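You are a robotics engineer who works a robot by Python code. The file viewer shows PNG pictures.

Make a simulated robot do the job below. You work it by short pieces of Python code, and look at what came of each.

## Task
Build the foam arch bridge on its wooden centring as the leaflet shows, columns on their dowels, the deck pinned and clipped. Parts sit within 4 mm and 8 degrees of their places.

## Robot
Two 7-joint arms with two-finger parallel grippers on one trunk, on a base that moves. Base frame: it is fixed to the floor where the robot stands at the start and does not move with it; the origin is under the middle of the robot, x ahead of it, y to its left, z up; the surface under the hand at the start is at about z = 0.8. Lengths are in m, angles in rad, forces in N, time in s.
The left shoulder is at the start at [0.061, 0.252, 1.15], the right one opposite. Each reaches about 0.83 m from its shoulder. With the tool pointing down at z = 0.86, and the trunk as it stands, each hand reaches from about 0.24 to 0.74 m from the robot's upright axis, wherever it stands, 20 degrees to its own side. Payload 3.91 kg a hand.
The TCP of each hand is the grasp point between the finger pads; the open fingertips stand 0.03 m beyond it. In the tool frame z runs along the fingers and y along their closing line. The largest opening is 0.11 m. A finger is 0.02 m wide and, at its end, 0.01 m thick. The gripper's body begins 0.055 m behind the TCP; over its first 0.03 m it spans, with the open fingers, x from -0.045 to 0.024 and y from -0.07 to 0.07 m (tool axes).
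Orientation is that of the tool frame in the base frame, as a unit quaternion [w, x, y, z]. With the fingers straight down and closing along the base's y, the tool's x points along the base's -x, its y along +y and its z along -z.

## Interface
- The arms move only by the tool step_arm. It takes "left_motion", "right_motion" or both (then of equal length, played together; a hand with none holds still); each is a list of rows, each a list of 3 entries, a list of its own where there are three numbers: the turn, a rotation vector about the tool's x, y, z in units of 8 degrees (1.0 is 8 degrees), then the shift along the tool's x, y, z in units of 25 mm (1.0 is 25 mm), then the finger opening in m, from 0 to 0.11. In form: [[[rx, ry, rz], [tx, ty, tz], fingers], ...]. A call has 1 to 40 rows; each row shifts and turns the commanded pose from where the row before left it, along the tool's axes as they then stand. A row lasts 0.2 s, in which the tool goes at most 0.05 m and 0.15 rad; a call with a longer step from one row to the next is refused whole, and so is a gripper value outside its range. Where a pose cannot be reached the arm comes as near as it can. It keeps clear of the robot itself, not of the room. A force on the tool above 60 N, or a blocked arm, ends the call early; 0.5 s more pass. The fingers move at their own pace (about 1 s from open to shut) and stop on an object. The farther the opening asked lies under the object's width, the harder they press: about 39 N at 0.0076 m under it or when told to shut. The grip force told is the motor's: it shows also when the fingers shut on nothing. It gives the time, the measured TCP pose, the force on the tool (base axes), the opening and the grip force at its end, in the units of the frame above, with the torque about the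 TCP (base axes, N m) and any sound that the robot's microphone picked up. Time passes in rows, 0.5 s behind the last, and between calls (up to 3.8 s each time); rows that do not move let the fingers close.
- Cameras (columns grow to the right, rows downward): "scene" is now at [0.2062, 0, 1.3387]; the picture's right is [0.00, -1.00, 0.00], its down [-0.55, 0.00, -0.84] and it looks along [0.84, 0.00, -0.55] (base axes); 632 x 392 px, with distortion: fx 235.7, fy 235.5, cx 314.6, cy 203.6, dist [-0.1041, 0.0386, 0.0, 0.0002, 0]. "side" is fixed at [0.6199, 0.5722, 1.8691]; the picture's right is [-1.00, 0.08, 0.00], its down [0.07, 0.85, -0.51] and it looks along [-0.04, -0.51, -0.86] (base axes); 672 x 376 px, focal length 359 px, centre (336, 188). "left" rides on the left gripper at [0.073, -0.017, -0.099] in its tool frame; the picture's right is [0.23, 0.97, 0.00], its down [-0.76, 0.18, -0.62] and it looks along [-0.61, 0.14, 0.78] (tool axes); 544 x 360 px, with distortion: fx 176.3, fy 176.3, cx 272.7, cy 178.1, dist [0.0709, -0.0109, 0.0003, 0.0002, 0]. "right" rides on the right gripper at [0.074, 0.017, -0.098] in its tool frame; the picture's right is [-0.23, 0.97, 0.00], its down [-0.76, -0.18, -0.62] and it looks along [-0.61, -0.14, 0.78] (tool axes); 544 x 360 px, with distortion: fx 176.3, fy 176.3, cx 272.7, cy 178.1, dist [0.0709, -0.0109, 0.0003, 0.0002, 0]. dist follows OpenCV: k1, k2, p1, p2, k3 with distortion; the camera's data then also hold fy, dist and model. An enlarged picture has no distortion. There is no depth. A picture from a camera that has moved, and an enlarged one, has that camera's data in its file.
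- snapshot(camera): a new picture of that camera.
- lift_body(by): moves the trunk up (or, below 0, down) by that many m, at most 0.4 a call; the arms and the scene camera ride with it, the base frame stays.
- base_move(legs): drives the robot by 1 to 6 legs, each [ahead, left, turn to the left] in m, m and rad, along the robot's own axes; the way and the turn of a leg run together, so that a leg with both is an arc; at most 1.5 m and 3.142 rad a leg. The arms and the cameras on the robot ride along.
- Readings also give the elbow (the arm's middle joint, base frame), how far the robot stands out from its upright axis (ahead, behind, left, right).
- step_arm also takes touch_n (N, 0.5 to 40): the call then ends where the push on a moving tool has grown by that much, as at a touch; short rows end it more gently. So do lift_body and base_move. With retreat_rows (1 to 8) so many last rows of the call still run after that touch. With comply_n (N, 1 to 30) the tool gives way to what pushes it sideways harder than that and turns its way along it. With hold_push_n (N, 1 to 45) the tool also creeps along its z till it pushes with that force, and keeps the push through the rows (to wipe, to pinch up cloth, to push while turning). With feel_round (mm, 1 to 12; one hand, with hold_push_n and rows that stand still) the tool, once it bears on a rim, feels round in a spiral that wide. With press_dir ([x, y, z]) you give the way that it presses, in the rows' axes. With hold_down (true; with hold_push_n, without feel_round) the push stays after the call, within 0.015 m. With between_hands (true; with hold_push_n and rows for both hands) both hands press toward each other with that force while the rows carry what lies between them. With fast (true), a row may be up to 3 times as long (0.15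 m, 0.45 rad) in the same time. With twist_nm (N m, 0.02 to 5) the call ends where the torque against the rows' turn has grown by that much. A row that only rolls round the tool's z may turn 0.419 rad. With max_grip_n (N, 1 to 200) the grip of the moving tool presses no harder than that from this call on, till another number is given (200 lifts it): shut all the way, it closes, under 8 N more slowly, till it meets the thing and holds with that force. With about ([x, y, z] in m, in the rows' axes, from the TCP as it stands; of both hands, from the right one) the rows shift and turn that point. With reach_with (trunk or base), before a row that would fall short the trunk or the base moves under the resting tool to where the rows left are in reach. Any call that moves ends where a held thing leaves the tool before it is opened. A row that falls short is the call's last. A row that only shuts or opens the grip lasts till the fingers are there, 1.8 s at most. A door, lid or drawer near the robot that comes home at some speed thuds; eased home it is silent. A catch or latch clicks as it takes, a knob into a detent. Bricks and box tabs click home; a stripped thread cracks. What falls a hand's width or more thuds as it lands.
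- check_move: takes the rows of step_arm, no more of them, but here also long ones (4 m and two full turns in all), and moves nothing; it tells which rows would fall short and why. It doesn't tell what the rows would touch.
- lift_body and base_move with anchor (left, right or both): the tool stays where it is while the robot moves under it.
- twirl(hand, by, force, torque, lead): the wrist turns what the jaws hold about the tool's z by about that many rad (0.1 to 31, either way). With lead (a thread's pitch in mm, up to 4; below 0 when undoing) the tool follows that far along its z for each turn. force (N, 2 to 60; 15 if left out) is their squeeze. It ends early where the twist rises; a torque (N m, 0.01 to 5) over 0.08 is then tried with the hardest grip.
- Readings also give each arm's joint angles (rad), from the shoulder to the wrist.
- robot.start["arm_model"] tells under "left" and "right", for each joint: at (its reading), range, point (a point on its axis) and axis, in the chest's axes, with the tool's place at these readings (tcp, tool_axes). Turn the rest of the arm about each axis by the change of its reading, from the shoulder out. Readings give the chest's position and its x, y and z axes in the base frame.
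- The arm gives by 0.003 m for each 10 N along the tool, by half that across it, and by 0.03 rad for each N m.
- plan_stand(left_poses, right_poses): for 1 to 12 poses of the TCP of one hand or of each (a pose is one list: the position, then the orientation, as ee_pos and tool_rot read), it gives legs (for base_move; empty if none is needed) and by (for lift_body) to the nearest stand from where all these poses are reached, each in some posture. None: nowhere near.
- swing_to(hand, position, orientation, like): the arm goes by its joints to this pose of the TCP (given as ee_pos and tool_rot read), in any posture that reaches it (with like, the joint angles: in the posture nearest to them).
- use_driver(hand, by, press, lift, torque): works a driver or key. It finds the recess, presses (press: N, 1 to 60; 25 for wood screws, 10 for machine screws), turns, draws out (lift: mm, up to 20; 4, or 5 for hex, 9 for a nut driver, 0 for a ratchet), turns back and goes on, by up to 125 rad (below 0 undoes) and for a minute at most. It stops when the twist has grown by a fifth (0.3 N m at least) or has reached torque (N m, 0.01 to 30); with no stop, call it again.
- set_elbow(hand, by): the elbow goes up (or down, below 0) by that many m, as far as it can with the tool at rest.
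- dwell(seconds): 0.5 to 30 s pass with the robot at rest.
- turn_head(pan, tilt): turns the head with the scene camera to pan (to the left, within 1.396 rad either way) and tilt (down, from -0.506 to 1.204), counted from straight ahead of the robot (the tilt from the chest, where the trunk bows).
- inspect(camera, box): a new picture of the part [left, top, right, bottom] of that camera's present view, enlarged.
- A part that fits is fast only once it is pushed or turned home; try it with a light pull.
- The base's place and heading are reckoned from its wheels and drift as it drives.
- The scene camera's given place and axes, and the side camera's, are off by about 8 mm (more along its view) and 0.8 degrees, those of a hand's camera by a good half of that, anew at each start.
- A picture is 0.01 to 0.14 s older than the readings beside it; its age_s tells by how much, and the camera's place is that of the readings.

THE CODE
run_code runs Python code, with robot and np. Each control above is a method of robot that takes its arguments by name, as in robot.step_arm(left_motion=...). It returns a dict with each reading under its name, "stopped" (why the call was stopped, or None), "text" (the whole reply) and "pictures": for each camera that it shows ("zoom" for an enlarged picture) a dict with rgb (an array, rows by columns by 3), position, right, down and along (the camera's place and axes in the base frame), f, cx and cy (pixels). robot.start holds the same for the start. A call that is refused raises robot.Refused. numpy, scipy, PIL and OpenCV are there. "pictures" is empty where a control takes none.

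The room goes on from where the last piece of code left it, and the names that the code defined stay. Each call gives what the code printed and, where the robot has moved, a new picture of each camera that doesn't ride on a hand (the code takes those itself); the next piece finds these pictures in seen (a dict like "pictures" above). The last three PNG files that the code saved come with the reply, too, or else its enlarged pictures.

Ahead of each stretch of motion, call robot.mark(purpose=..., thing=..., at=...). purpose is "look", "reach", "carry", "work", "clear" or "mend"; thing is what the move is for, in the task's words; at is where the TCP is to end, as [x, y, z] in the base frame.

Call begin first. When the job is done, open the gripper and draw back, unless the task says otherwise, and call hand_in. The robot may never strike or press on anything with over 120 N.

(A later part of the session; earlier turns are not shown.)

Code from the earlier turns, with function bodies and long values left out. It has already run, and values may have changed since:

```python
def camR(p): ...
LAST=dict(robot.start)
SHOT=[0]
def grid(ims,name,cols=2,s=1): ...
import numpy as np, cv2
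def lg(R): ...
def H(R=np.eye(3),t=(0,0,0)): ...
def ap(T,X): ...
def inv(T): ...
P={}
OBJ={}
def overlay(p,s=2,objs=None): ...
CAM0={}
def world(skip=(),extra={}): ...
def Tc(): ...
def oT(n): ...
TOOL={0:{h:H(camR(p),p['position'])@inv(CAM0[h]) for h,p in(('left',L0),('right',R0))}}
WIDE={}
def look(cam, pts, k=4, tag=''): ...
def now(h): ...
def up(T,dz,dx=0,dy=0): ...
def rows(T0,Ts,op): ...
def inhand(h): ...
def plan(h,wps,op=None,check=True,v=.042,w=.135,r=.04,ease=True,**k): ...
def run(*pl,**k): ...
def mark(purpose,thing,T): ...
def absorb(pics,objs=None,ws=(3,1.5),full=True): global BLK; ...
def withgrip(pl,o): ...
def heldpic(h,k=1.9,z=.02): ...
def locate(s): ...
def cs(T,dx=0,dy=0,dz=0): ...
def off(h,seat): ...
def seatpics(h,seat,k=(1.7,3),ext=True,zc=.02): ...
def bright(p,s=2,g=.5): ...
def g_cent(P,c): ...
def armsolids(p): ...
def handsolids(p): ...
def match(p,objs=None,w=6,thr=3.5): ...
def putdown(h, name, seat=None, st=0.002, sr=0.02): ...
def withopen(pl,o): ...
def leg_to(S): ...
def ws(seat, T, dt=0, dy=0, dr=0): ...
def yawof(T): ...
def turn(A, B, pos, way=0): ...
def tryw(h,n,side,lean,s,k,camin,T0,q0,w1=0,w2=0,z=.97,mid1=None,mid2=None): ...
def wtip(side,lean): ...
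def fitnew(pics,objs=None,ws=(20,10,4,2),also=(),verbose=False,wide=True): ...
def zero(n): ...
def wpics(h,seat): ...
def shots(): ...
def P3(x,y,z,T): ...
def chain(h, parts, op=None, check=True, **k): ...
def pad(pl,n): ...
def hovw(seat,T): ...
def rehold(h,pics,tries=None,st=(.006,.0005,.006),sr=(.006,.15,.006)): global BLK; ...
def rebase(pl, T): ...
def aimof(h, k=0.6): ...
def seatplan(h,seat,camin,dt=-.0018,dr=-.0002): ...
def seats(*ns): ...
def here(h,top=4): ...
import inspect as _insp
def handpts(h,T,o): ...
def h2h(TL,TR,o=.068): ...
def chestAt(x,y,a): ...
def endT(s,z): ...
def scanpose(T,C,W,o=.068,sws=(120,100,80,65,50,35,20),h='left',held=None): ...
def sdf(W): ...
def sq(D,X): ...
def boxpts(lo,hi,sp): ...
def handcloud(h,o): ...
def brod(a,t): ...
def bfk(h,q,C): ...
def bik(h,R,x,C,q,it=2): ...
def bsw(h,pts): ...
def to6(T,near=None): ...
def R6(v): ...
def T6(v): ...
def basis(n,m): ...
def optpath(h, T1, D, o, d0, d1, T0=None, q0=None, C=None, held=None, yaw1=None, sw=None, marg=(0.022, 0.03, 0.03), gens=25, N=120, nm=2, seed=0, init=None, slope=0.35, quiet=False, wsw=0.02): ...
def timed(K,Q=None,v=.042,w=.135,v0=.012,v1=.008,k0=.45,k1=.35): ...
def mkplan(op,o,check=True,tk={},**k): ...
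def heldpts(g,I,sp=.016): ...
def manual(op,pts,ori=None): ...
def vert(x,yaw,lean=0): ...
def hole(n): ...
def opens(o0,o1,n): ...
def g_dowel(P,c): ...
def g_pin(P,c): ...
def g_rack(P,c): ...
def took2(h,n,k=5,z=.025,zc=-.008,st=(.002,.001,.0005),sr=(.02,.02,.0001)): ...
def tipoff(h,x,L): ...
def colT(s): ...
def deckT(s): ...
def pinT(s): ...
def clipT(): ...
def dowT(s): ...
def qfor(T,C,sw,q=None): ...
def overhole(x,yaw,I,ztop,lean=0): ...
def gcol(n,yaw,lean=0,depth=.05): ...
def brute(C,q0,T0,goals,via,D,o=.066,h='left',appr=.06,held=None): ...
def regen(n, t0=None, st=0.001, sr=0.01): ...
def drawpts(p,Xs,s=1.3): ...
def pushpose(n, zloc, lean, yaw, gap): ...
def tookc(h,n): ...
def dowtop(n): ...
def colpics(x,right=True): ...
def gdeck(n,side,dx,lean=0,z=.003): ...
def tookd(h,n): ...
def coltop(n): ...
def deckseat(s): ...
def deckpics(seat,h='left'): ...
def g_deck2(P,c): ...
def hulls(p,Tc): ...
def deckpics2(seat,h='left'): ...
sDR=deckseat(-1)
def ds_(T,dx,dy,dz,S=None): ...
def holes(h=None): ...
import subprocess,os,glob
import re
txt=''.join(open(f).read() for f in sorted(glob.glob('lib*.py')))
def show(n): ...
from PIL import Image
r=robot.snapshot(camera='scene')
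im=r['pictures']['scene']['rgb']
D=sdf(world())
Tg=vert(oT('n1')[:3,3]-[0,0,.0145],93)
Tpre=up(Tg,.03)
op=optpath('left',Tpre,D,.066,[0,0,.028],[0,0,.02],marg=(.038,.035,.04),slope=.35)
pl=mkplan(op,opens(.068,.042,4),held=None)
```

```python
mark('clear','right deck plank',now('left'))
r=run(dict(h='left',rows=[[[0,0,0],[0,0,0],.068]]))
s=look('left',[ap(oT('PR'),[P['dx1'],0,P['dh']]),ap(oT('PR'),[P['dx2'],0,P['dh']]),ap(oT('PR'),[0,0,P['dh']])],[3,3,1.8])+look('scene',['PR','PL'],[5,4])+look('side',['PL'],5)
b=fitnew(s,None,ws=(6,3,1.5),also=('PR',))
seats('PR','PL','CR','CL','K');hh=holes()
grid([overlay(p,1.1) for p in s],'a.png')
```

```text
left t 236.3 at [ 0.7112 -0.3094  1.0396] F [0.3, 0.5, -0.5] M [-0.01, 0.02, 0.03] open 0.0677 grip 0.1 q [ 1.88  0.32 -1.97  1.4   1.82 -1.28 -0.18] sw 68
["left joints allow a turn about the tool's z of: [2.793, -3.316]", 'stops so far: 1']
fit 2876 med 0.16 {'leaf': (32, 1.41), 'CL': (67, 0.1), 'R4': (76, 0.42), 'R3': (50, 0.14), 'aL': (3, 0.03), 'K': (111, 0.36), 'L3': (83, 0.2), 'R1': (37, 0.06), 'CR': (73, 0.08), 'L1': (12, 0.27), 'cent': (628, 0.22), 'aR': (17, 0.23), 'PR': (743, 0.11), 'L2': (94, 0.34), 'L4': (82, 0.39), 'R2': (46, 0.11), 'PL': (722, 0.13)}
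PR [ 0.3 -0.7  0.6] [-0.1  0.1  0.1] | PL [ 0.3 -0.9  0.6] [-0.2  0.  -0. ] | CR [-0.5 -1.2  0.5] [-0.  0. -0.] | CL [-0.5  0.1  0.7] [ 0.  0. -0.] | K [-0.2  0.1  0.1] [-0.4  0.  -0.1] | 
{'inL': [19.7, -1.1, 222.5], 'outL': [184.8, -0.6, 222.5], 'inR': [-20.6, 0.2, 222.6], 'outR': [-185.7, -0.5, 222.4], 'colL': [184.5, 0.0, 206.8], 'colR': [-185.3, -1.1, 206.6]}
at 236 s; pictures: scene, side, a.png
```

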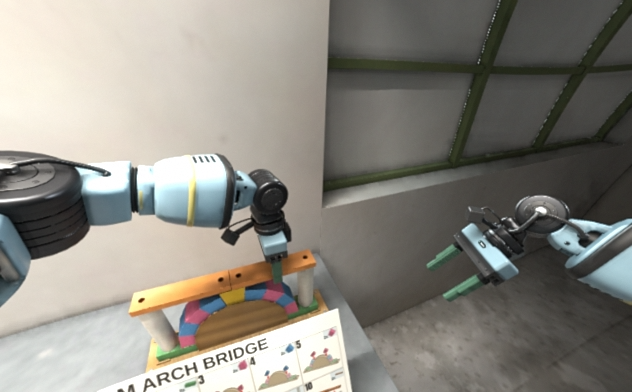

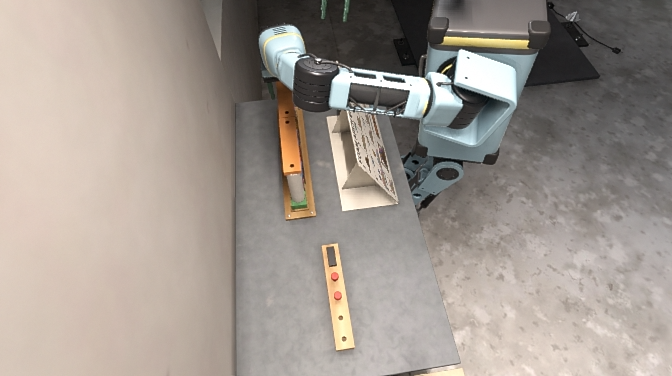

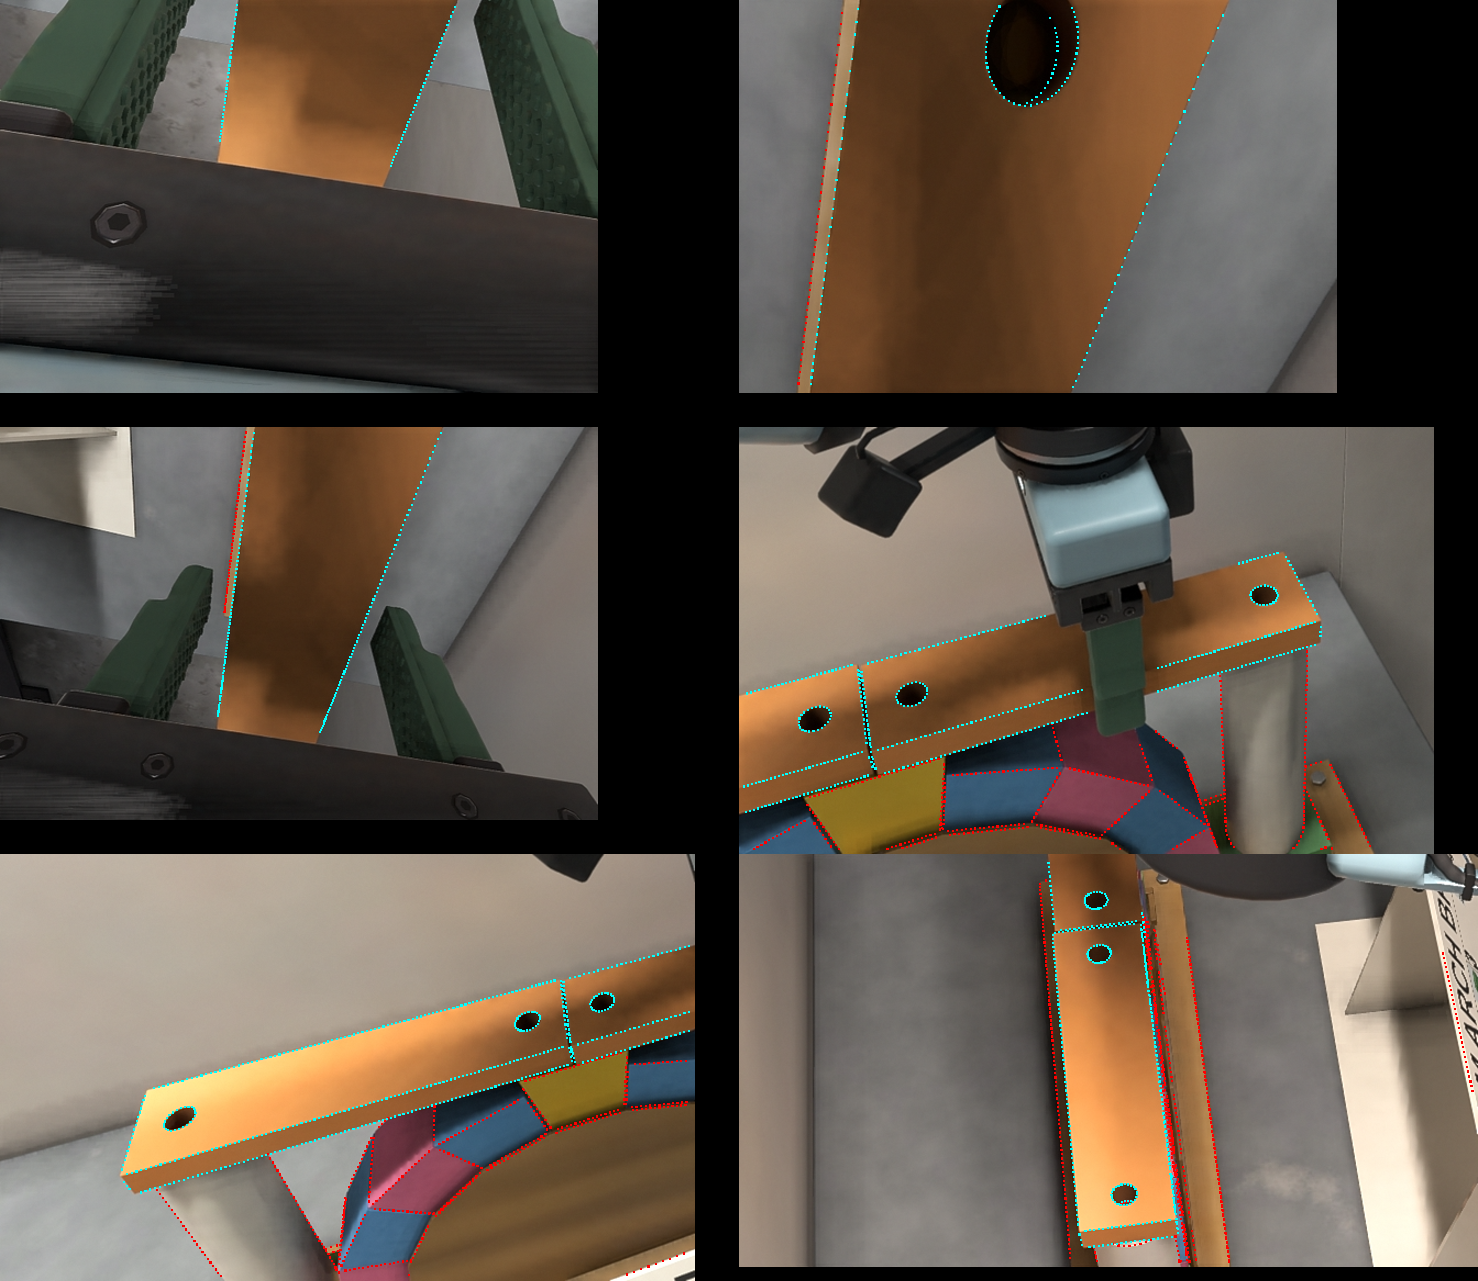

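```python
absorb(s)
Tg=vert(oT('n1')[:3,3]-[0,0,.0145],93);Tpre=up(Tg,.03)
op=optpath('left',Tpre,D,.066,[0,0,.028],[0,0,.02],marg=(.038,.035,.04),slope=.35,init=op['X'],gens=10)
pl=mkplan(op,opens(.068,.042,5),held=None)
mark('reach','red pin',Tg)
r=run(pl)
s=look('left',['n1','n2','clip'],[4,3,3])+look('left',[oT('n1')[:3,3]],1.6)+look('side',['n1'],5)
b=fitnew(s,None,ws=(10,5,2,1.5))
grid([overlay(p,1.1) for p in s],'a.png')
```

```text
n 201278 par 1362 med 0.171 <1px 0.966
n 201254 par 1362 med 0.169 <1px 0.965
cost 21.0 {'pen': 0.0, 'rows': 17.19, 'len': 0.69, 'turn': 0.06, 'sw': 81.85, 'mg': 0.21, 'arm': 108.81, 'armend': 137.84, 'body': 70.77} q [ 2.11  1.92 -2.35  1.84  1.32 -1.24 -1.16]
left 21 rows; ik err 0.0000, limit margin 0.22 (J3 row 20), max dq 0.13, swivel [68, 70, 75, 83, 91, 90, 85] 81 q [ 2.11  1.92 -2.35  1.84  1.32 -1.24 -1.16]
    tip/PR 9@0, tip/n1 19@20, tip/PL 37@10, tip/n2 42@20, tip/R3 43@0, tip/R4 43@0
    every row is in reach
left t 241.5 at [0.6027 0.2598 0.9113] F [0.0, -0.1, -0.6] M [0.04, -0.01, -0.03] open 0.0416 grip 0.1 q [ 1.93  1.87 -2.23  1.83  1.38 -1.18 -1.15] sw 77
["left joints allow a turn about the tool's z of: [1.745, -4.189]", 'stops so far: 1']
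   off aim (tool mm, deg) [ 2.4  1.4 -4.4] [-0.08  0.2   0.08]
fit 1211 med 0.19 {'n2': (173, 0.28), 'clip': (242, 0.71), 'rack': (499, 0.09), 'n1': (297, 0.25)}
at 242 s; pictures: scene, side, a.png
```

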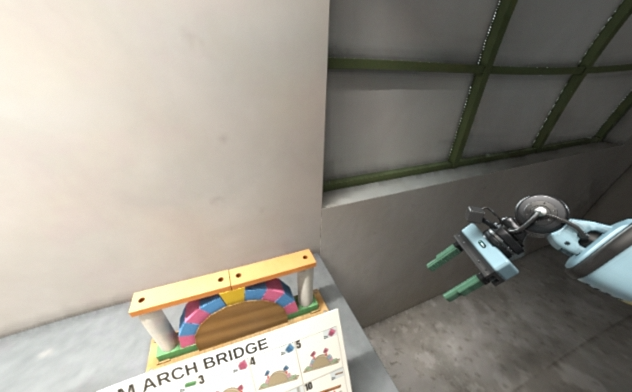

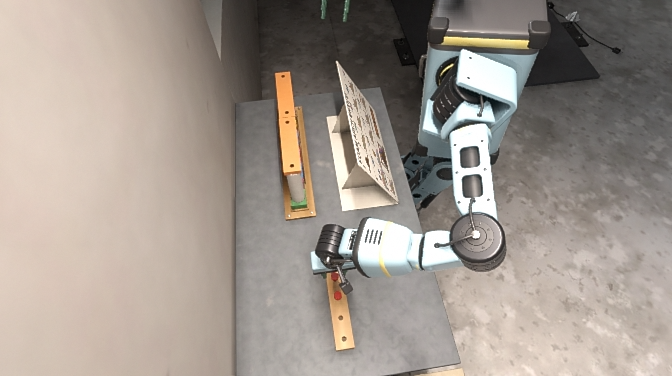

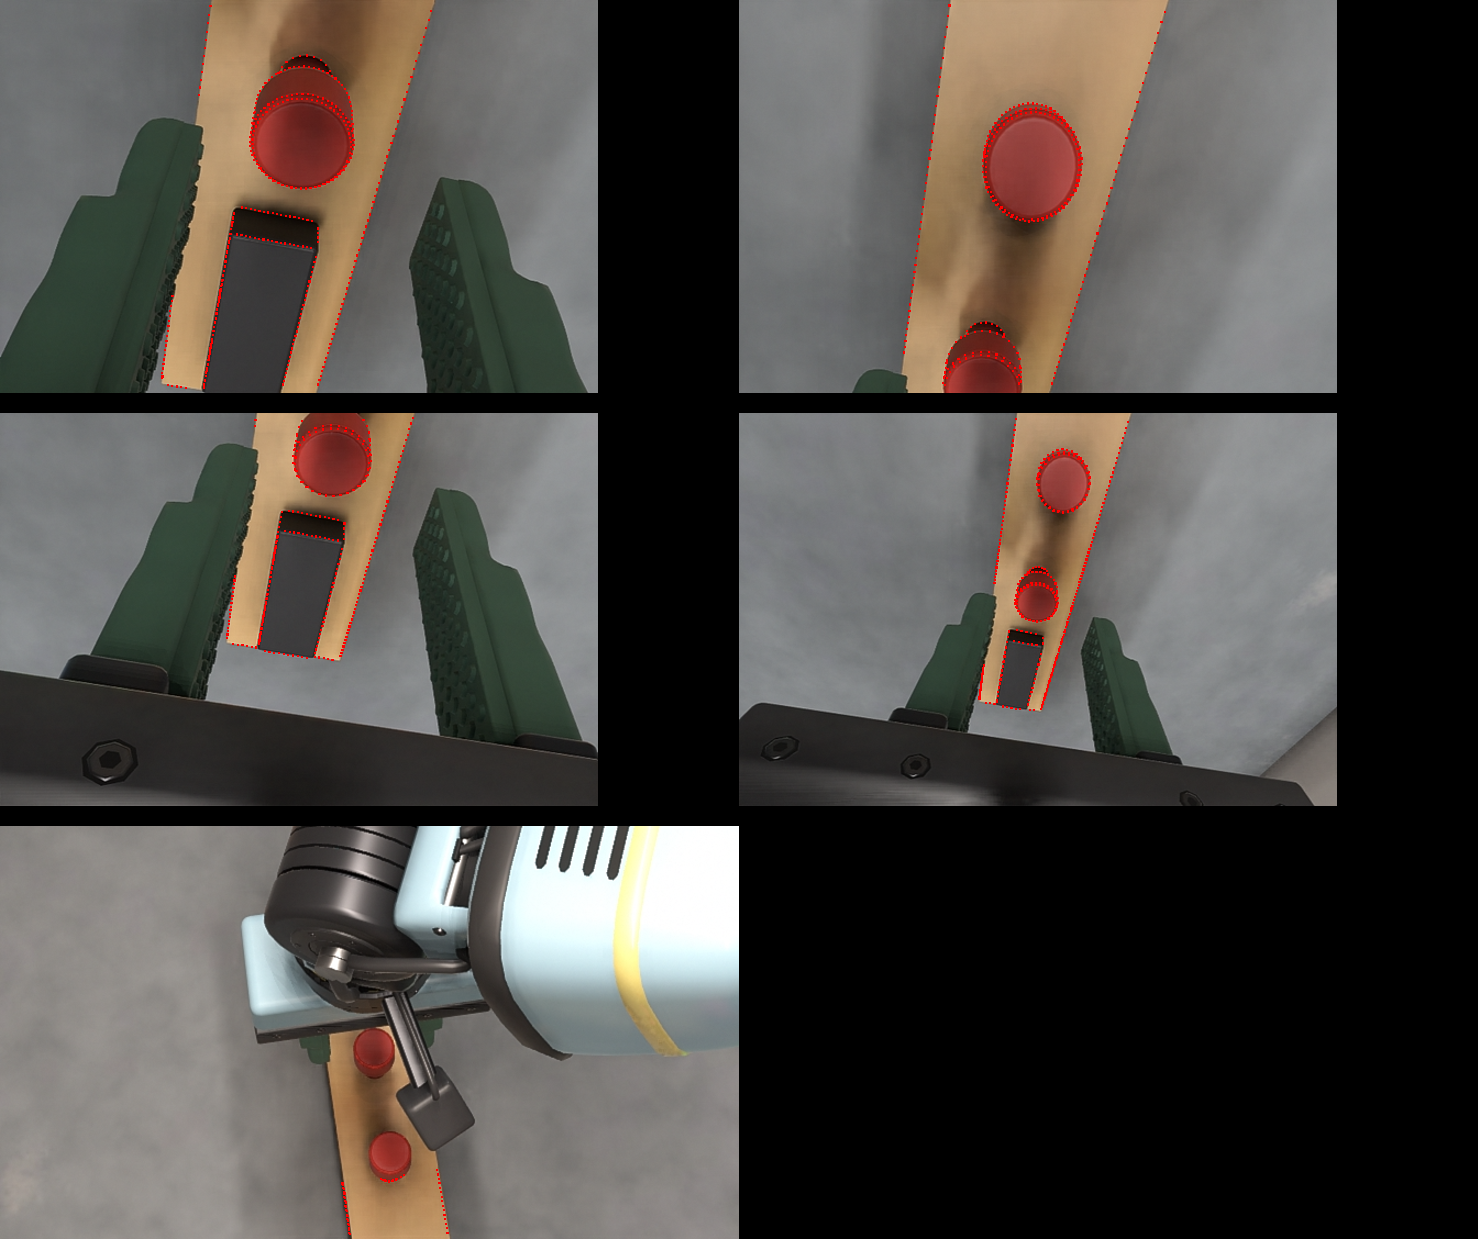

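```python
s2=look('scene',[ap(Tc(),[x,0,.2]) for x in(.15,0,-.15)],[4.5,5,5])+look('side',[ap(Tc(),[x,0,.2]) for x in(.14,-.12)],[6,6])
b=fitnew(s2,None,ws=(4,2,1.5))
absorb(s+s2)
seats('PR','PL','CR','CL','K');hh=holes()
print({k:round(P[k]*1000,2) for k in('pr','pr2','ph','psr','ptop','ll','lw','lh')})
for n in('n1','n2','clip'): print(n,np.round(oT(n)[:3,3],4),np.round(np.degrees(lg(oT(n)[:3,:3])),2))
Tg=vert(oT('n1')[:3,3]-[0,0,.014],93);d=inv(now('left'))@Tg;print(np.round(d[:3,3]*1000,1),np.round(np.degrees(lg(d[:3,:3])),2))
grid([overlay(p,1.1) for p in s2],'a.png')
```

```text
fit 4015 med 0.20 {'leaf': (35, 1.55), 'CL': (118, 0.1), 'R4': (124, 0.47), 'PL': (959, 0.1), 'aL': (28, 0.18), 'K': (134, 0.45), 'aR': (57, 0.21), 'R3': (138, 0.4), 'R1': (102, 0.21), 'CR': (79, 0.12), 'L1': (56, 0.37), 'cent': (843, 0.31), 'L4': (128, 0.15), 'PR': (809, 0.2), 'L2': (144, 0.31), 'R2': (111, 0.23), 'L3': (150, 0.2)}
n 206514 par 1374 med 0.172 <1px 0.965
n 206489 par 1374 med 0.169 <1px 0.965
PR [ 0.4 -0.5  0.6] [0.2 0.  0.1] | PL [ 0.3 -0.9  0.6] [-0.2  0.  -0. ] | CR [-0.5 -1.2  0.5] [-0.  0. -0.] | CL [-0.5  0.1  0.7] [ 0.  0. -0.] | K [-0.2  0.1  0.1] [-0.4  0.  -0. ] | 
{'inL': [19.7, -1.1, 222.5], 'outL': [184.9, -0.6, 222.5], 'inR': [-20.6, 0.1, 222.5], 'outR': [-185.7, -0.6, 222.4], 'colL': [184.5, 0.0, 206.8], 'colR': [-185.3, -1.1, 206.6]}
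{'pr': np.float64(10.92), 'pr2': np.float64(10.37), 'ph': np.float64(15.71), 'psr': np.float64(5.96), 'ptop': np.float64(59.39), 'll': np.float64(59.11), 'lw': np.float64(23.22), 'lh': np.float64(13.57)}
n1 [0.6014 0.2574 0.8613] [0. 0. 0.]
n2 [0.5983 0.3123 0.8613] [0. 0. 0.]
clip [0.6055 0.1894 0.8275] [ 0.    0.   93.43]
[-1.5 -2.3 33.9] [ 0.05 -0.23 -0.19]
at 242 s; pictures: a.png
```

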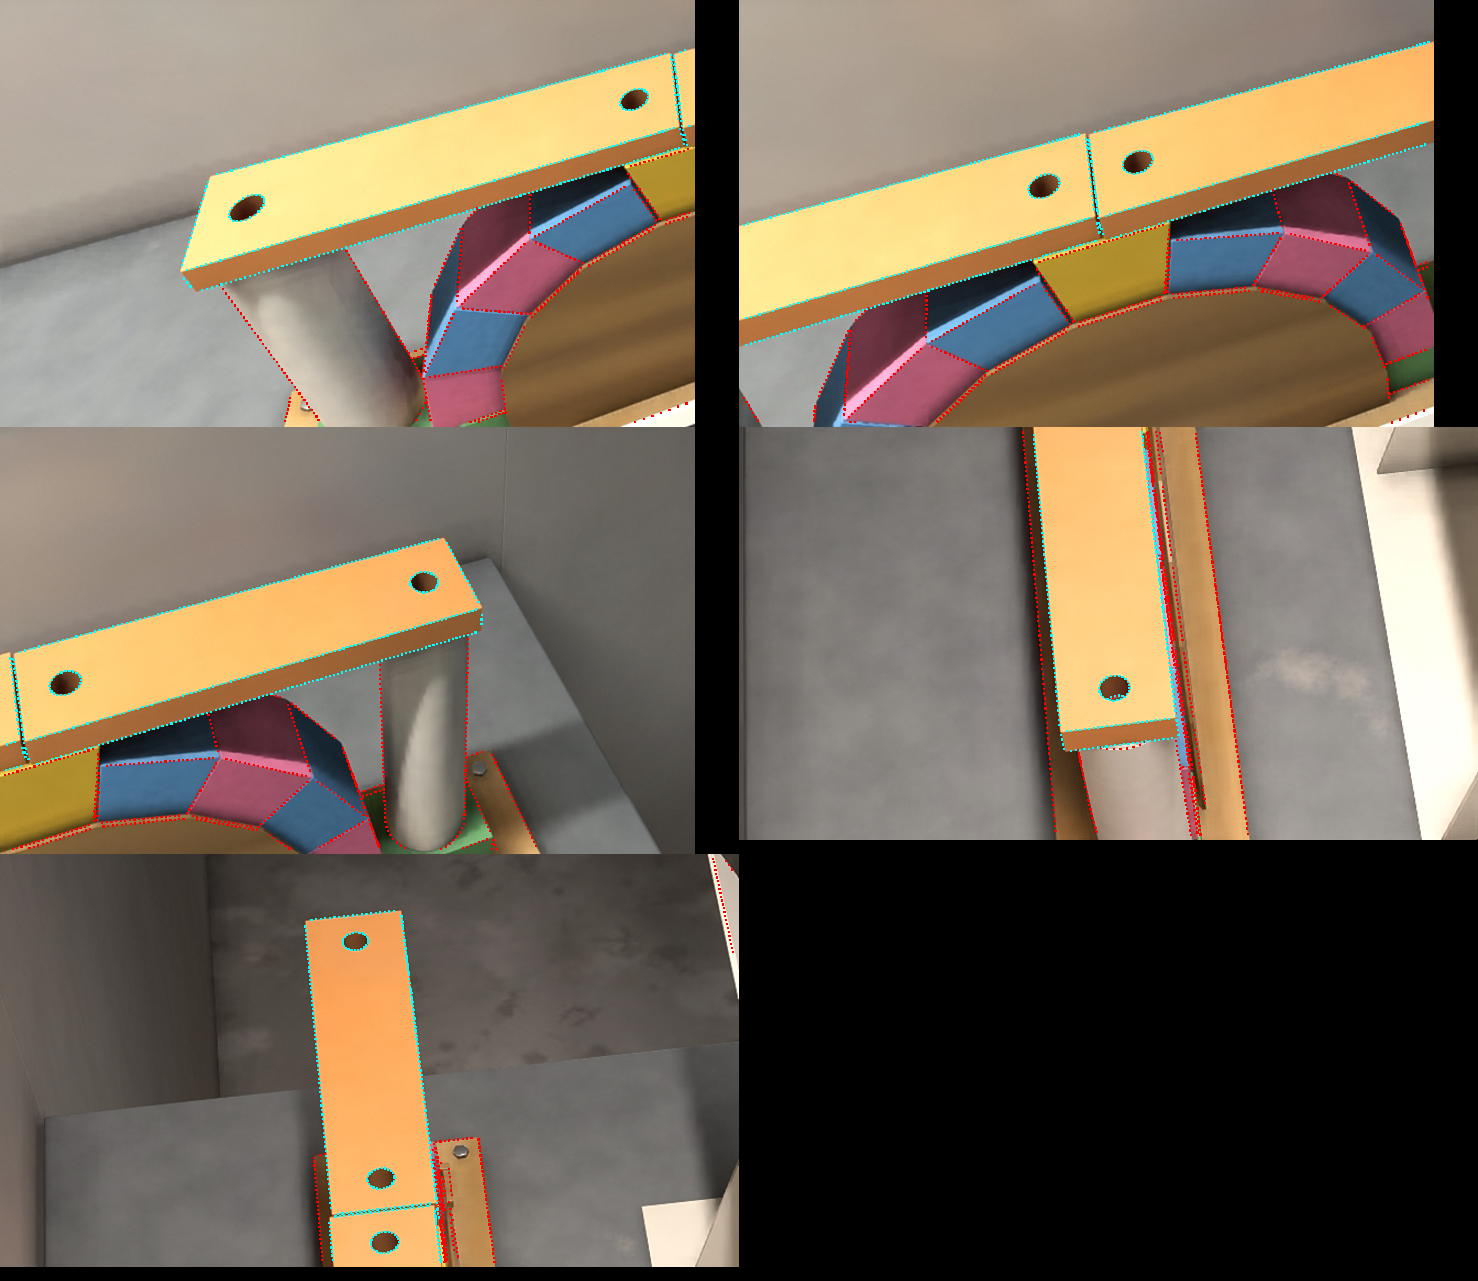

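```python
r=robot.snapshot(camera='left');print({k:v for k,v in r.items() if k not in('pictures','text')});print(r['text'][:600])
print(LAST['left_ee_pos'],LAST['t'])
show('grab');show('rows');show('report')
```

```text
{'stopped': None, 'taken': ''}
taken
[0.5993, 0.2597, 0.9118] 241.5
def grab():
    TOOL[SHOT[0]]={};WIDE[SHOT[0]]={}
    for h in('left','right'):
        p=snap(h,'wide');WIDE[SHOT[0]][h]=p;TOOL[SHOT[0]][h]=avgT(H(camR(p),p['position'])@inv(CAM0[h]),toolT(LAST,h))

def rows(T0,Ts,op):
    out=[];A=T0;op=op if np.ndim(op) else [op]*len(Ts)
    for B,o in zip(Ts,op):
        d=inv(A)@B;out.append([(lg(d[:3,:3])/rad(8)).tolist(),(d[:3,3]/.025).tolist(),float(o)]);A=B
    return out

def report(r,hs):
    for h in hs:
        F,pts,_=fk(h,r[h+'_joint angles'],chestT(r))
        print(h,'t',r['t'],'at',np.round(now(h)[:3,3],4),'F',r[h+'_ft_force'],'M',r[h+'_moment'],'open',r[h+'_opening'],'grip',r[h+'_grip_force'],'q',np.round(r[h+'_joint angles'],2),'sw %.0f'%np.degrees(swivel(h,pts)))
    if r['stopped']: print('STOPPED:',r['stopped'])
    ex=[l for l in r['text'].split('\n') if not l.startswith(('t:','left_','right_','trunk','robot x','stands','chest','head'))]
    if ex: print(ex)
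at 242 s; pictures: none, as the robot has not moved
```

```python
p=r['pictures']['left'];print(np.array(p['position'])-np.array(WIDE[SHOT[0]]['left']['position']),p['position'])
Tn=H(camR(p),p['position'])@inv(CAM0['left']);print(np.round(Tn[:3,3],4),TOOL[SHOT[0]]['left'][:3,3])
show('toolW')
```

```text
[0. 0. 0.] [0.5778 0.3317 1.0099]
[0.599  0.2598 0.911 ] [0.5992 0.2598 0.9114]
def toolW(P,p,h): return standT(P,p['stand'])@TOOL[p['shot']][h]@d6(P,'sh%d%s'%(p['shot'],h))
at 242 s; pictures: none, as the robot has not moved
```

```python
T0=now('left');Tg=vert(oT('n1')[:3,3]-[0,0,.014],93)
pl=plan('left',[Tg],op=.036,v=.012,held=None)
mark('reach','red pin',Tg)
r=run(pl,touch_n=8)
s=look('left',[oT('n1')[:3,3]-[0,0,.008],'n2'],[4,2.5])
b=fitnew(s,None,ws=(6,3,1.5))
d=inv(now('left'))@oT('n1');print('pin top in tool',np.round(d[:3,3]*1000,1),np.round(d[:3,2],4))
grid([overlay(p,1.1) for p in s],'a.png')
```

```text
left 5 rows; ik err 0.0000, limit margin 0.22 (J3 row 4), max dq 0.04, swivel [75, 74, 72, 70, 70] 70 q [ 1.92  1.81 -2.35  1.79  1.38 -1.05 -1.13]
    tip/n1 6@2, tip/rack 20@4, tip/clip 29@4, tip/n2 36@1, tip/table 45@4, body/n1 71@4
    every row is in reach
left t 243.4 at [0.6    0.256  0.8769] F [0.9, -0.2, -0.4] M [-0.05, 0.03, 0.02] open 0.0359 grip 0.1 q [ 1.71  1.76 -2.22  1.78  1.43 -0.98 -1.11] sw 65
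["left joints allow a turn about the tool's z of: [1.92, -4.014]", 'stops so far: 1']
   off aim (tool mm, deg) [-1.3 -1.5  0.5] [ 0.25 -0.25 -0.42]
fit 499 med 0.25 {'n2': (113, 0.27), 'clip': (73, 0.71), 'rack': (143, 0.13), 'n1': (170, 0.28)}
pin top in tool [ 1.   2.4 14.4] [-0.0033 -0.0047 -1.    ]
at 243 s; pictures: scene, side, a.png
```

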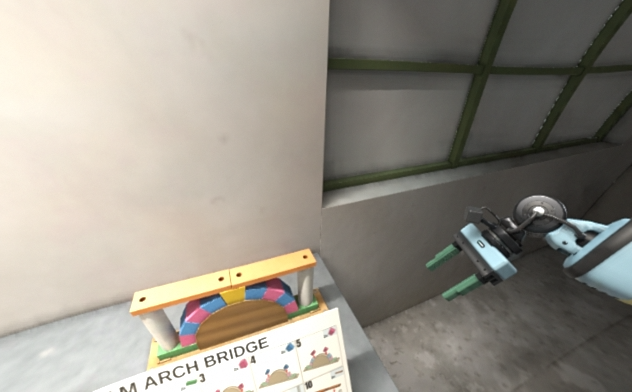

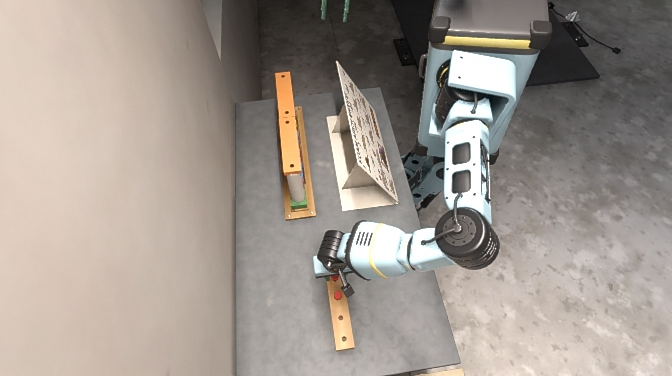

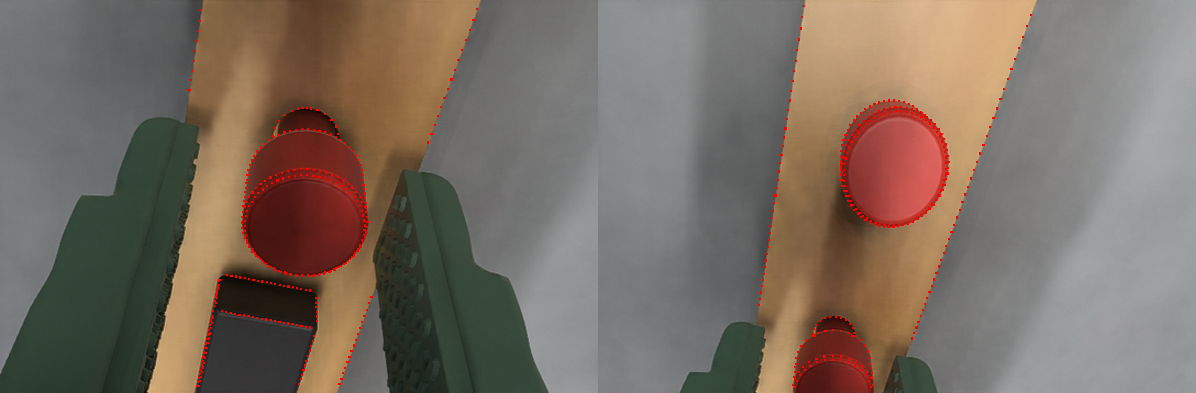

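```python
T0=now('left');T1=T0@H(t=[.0008,.0020,-.0012])
pl=dict(h='left',rows=rows(T0,[T1],.031),Ts=[T1],T=T1)
mark('reach','red pin',T1)
r=run(withgrip(pl,0.0))
s,nm=took2('left','n1',k=5,z=.025,zc=-.008)
```

```text
left t 244.4 at [0.6002 0.2566 0.8768] F [0.5, 0.4, -0.4] M [0.02, 0.01, -0.01] open 0.0203 grip 39.0 q [ 1.72  1.76 -2.21  1.78  1.43 -0.98 -1.12] sw 66
["left joints allow a turn about the tool's z of: [1.745, -4.014]", 'stops so far: 1']
   off aim (tool mm, deg) [-0.7 -0.9  0.2] [-0.03 -0.1  -0.07]
fit 490 med 0.15 {'clip': (131, 0.27), 'rack': (249, 0.1), 'n2': (110, 0.47)}
n 388 par 6 med 0.742 <1px 0.613
n 381 par 6 med 0.45 <1px 0.756
n 381 par 6 med 0.363 <1px 0.829
moved by grip [-0.3 -0.4 -0.7 12.8  5.3 -0. ] origin in tool [ 0.27  0.17 16.16] axis [-0.0169  0.0009 -0.9999] shot [ 0.2  0.8 -0.1 -0.5  1.3  1.1]
at 244 s; pictures: scene, side, a.png
```

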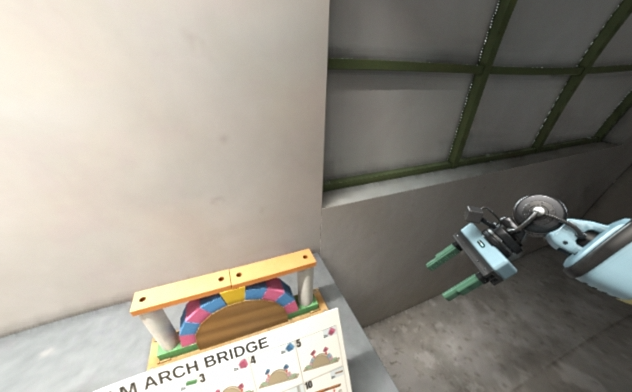

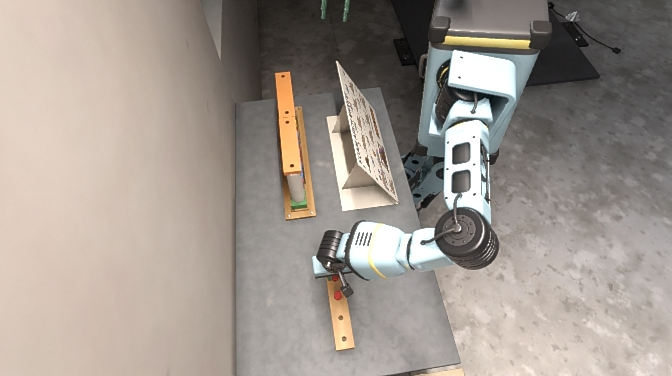

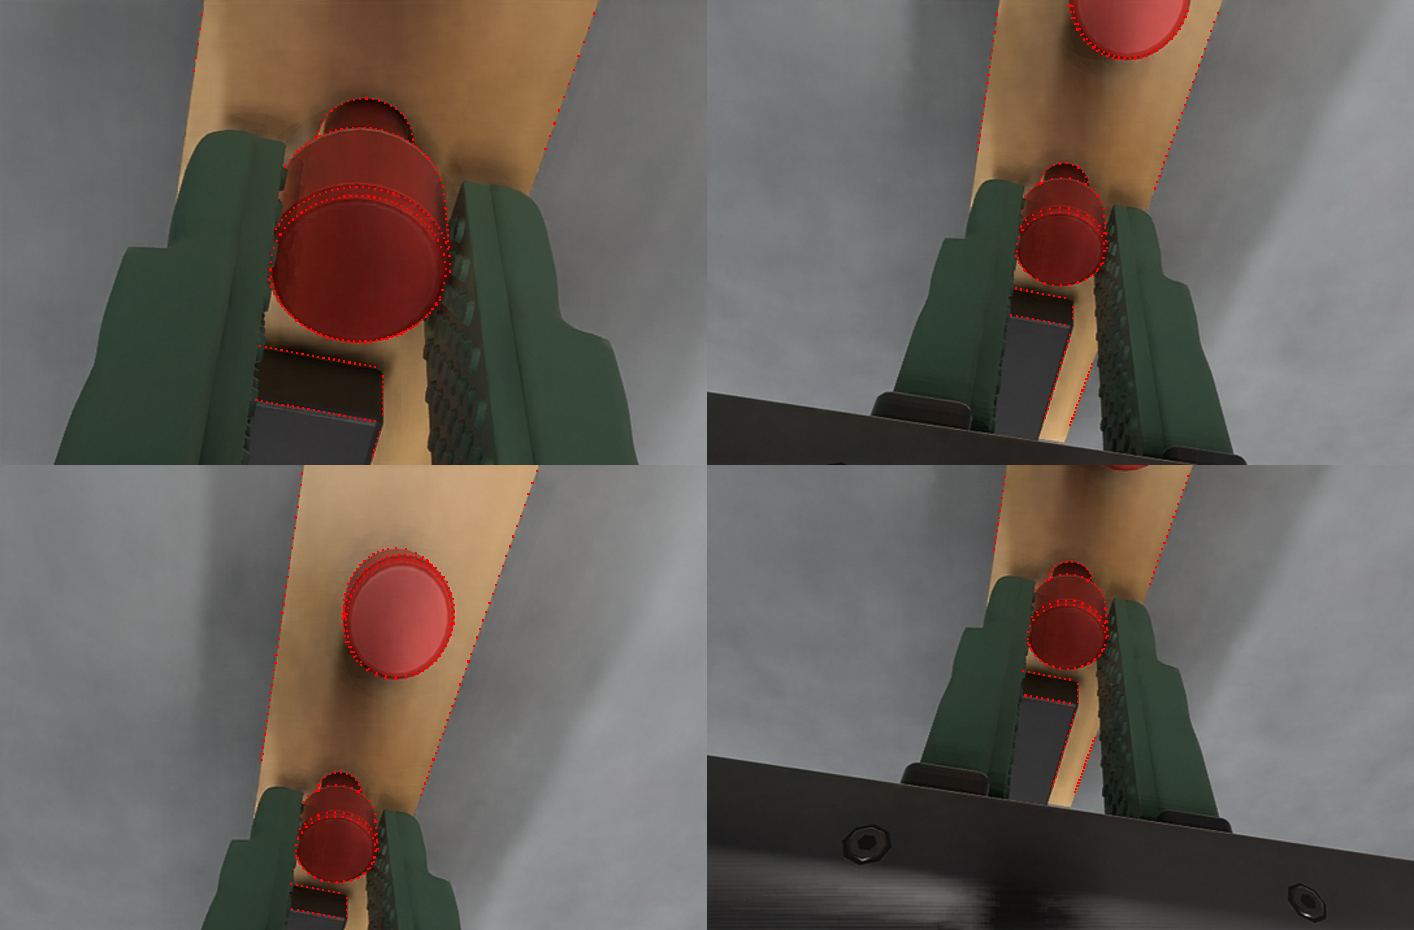

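```python
I=inhand('left');I0=I.copy();I0[:3,:3]=np.diag([1,-1,-1.])
def pinhole(s,w=.7):
    hh=holes();a=hh['out'+s];c=hh['col'+s];x=a.copy();x[:2]=(1-w)*a[:2]+w*c[:2];return ap(Tc(),x)
xR=pinhole('R')
Th=overhole(xR,93,I0,P['pl']+.014)
D=sdf(world(skip=('n1',)))
hp=heldpts(g_pin,I,sp=.008)
op=optpath('left',Th,D,.022,[0,0,.034],[0,0,.014],held=hp,marg=(.03,.035,.04),slope=.3,gens=25,nm=3)
pl=mkplan(op,0.0,tk=dict(v=.042,v0=.008,k0=.4,v1=.006,k1=.3))
print(np.round([T[:3,3] for T in pl['Ts']],3))
```

```text
{'inL': [19.7, -1.1, 222.5], 'outL': [184.9, -0.6, 222.5], 'inR': [-20.6, 0.1, 222.5], 'outR': [-185.7, -0.6, 222.4], 'colL': [184.5, 0.0, 206.8], 'colR': [-185.3, -1.1, 206.6]}
cost 22.1 {'pen': 0.0, 'rows': 19.49, 'len': 0.76, 'turn': 0.02, 'sw': 78.57, 'mg': 0.27, 'arm': 101.0, 'armend': 154.92, 'body': 42.47} q [ 1.83  0.08 -1.73  1.02  1.78 -1.53 -0.26]
left 24 rows; ik err 0.0000, limit margin 0.27 (J4 row 9), max dq 0.16, swivel [67, 79, 86, 83, 79, 78] 78 q [ 1.83  0.08 -1.73  1.02  1.78 -1.53 -0.26]
    held/rack -6@0, held/table 9@0, held/PR 15@23, held/clip 19@3, tip/rack 24@0, held/PL 24@14
    every row is in reach
[[ 0.601  0.257  0.887]
 [ 0.601  0.257  0.902]
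 [ 0.601  0.249  0.921]
 [ 0.602  0.223  0.941]
 [ 0.603  0.187  0.963]
 [ 0.605  0.151  0.984]
 [ 0.607  0.115  1.005]
 [ 0.609  0.078  1.025]
 [ 0.612  0.041  1.045]
 [ 0.615  0.004  1.064]
 [ 0.62  -0.034  1.081]
 [ 0.627 -0.073  1.096]
 [ 0.637 -0.112  1.107]
 [ 0.648 -0.151  1.116]
 [ 0.66  -0.191  1.123]
 [ 0.672 -0.231  1.127]
 [ 0.684 -0.271  1.13 ]
 [ 0.694 -0.31   1.131]
 [ 0.702 -0.339  1.13 ]
 [ 0.708 -0.361  1.129]
 [ 0.713 -0.377  1.128]
 [ 0.716 -0.389  1.126]
 [ 0.717 -0.391  1.117]
 [ 0.717 -0.391  1.111]]
at 244 s; pictures: scene, side
```

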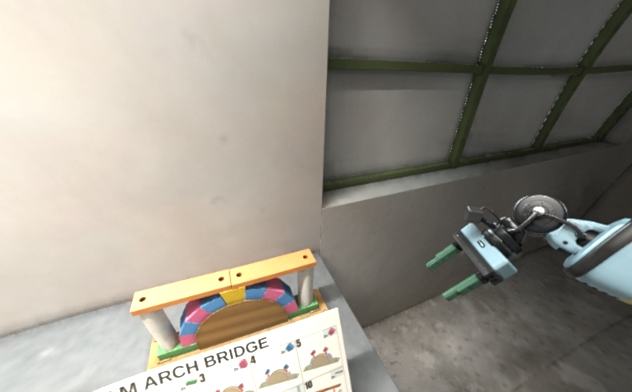

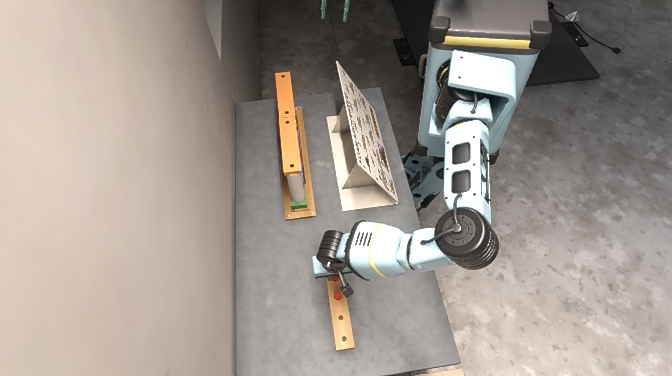

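```python
op=optpath('left',Th,D,.022,[0,0,.05],[0,0,.016],held=hp,marg=(.04,.055,.05),slope=.3,gens=30,nm=3)
pl=mkplan(op,0.0,tk=dict(v=.042,v0=.007,k0=.35,v1=.006,k1=.3))
print(np.round([T[:3,3] for T in pl['Ts']],3))
```

```text
cost 22.5 {'pen': 0.0, 'rows': 19.97, 'len': 0.78, 'turn': 0.01, 'sw': 79.57, 'mg': 0.27, 'arm': 114.01, 'armend': 154.92, 'body': 58.11} q [ 1.82  0.08 -1.71  1.02  1.76 -1.54 -0.26]
left 26 rows; ik err 0.0000, limit margin 0.27 (J4 row 10), max dq 0.15, swivel [66, 79, 87, 87, 82, 80, 79] 79 q [ 1.82  0.08 -1.71  1.02  1.76 -1.54 -0.26]
    held/rack -6@0, held/table 8@0, held/PR 15@25, tip/rack 23@0, held/clip 28@0, tip/clip 29@0
    every row is in reach
[[ 0.601  0.257  0.885]
 [ 0.601  0.257  0.896]
 [ 0.601  0.257  0.912]
 [ 0.601  0.254  0.934]
 [ 0.602  0.231  0.956]
 [ 0.604  0.198  0.979]
 [ 0.605  0.164  1.   ]
 [ 0.607  0.129  1.02 ]
 [ 0.61   0.094  1.04 ]
 [ 0.613  0.059  1.06 ]
 [ 0.616  0.023  1.078]
 [ 0.62  -0.014  1.095]
 [ 0.627 -0.051  1.109]
 [ 0.635 -0.089  1.119]
 [ 0.645 -0.128  1.127]
 [ 0.655 -0.167  1.132]
 [ 0.666 -0.205  1.135]
 [ 0.677 -0.244  1.137]
 [ 0.688 -0.283  1.137]
 [ 0.697 -0.319  1.135]
 [ 0.704 -0.346  1.134]
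 [ 0.71  -0.366  1.132]
 [ 0.714 -0.381  1.13 ]
 [ 0.717 -0.391  1.126]
 [ 0.717 -0.391  1.117]
 [ 0.717 -0.391  1.111]]
at 244 s; pictures: scene, side
```

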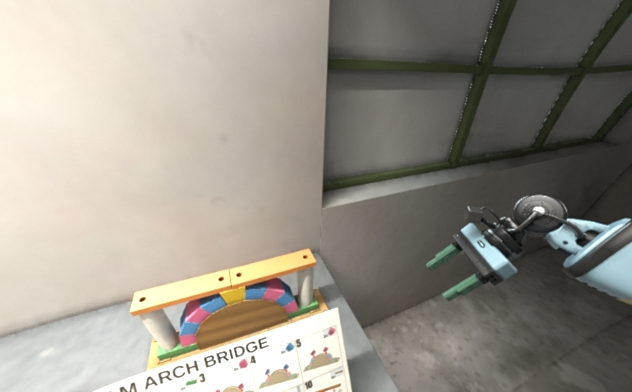

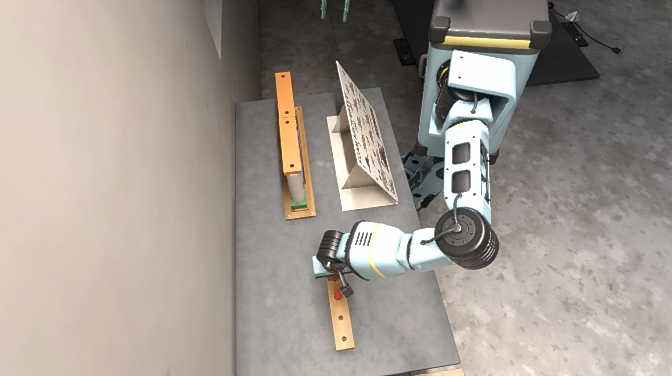

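```python
mark('carry','red pin',overhole(xR,93,I0,P['ph']))
r=run(pl)
def pinpics(x):
    return [heldpic('left',5,.045),heldpic('left',2.2,.06)]+look('left',[ap(Tc(),[0,0,.2225])],2.5)+look('scene',[x+[0,0,.02],x+[0,0,-.04]],[6,3.5])+look('side',[x+[0,0,.02]],6)
s=pinpics(xR)
grid([overlay(p,1.1) for p in s],'a.png')
```

```text
left t 250.0 at [ 0.7152 -0.3917  1.1089] F [0.2, 0.5, 0.1] M [-0.01, 0.01, -0.02] open 0.0203 grip 38.7 q [ 1.82  0.09 -1.69  1.03  1.74 -1.55 -0.25] sw 81
["left joints allow a turn about the tool's z of: [2.618, -3.316]", 'stops so far: 1']
   off aim (tool mm, deg) [-0.4 -1.4  1.6] [0.15 0.18 0.03]
at 250 s; pictures: scene, side, a.png
```

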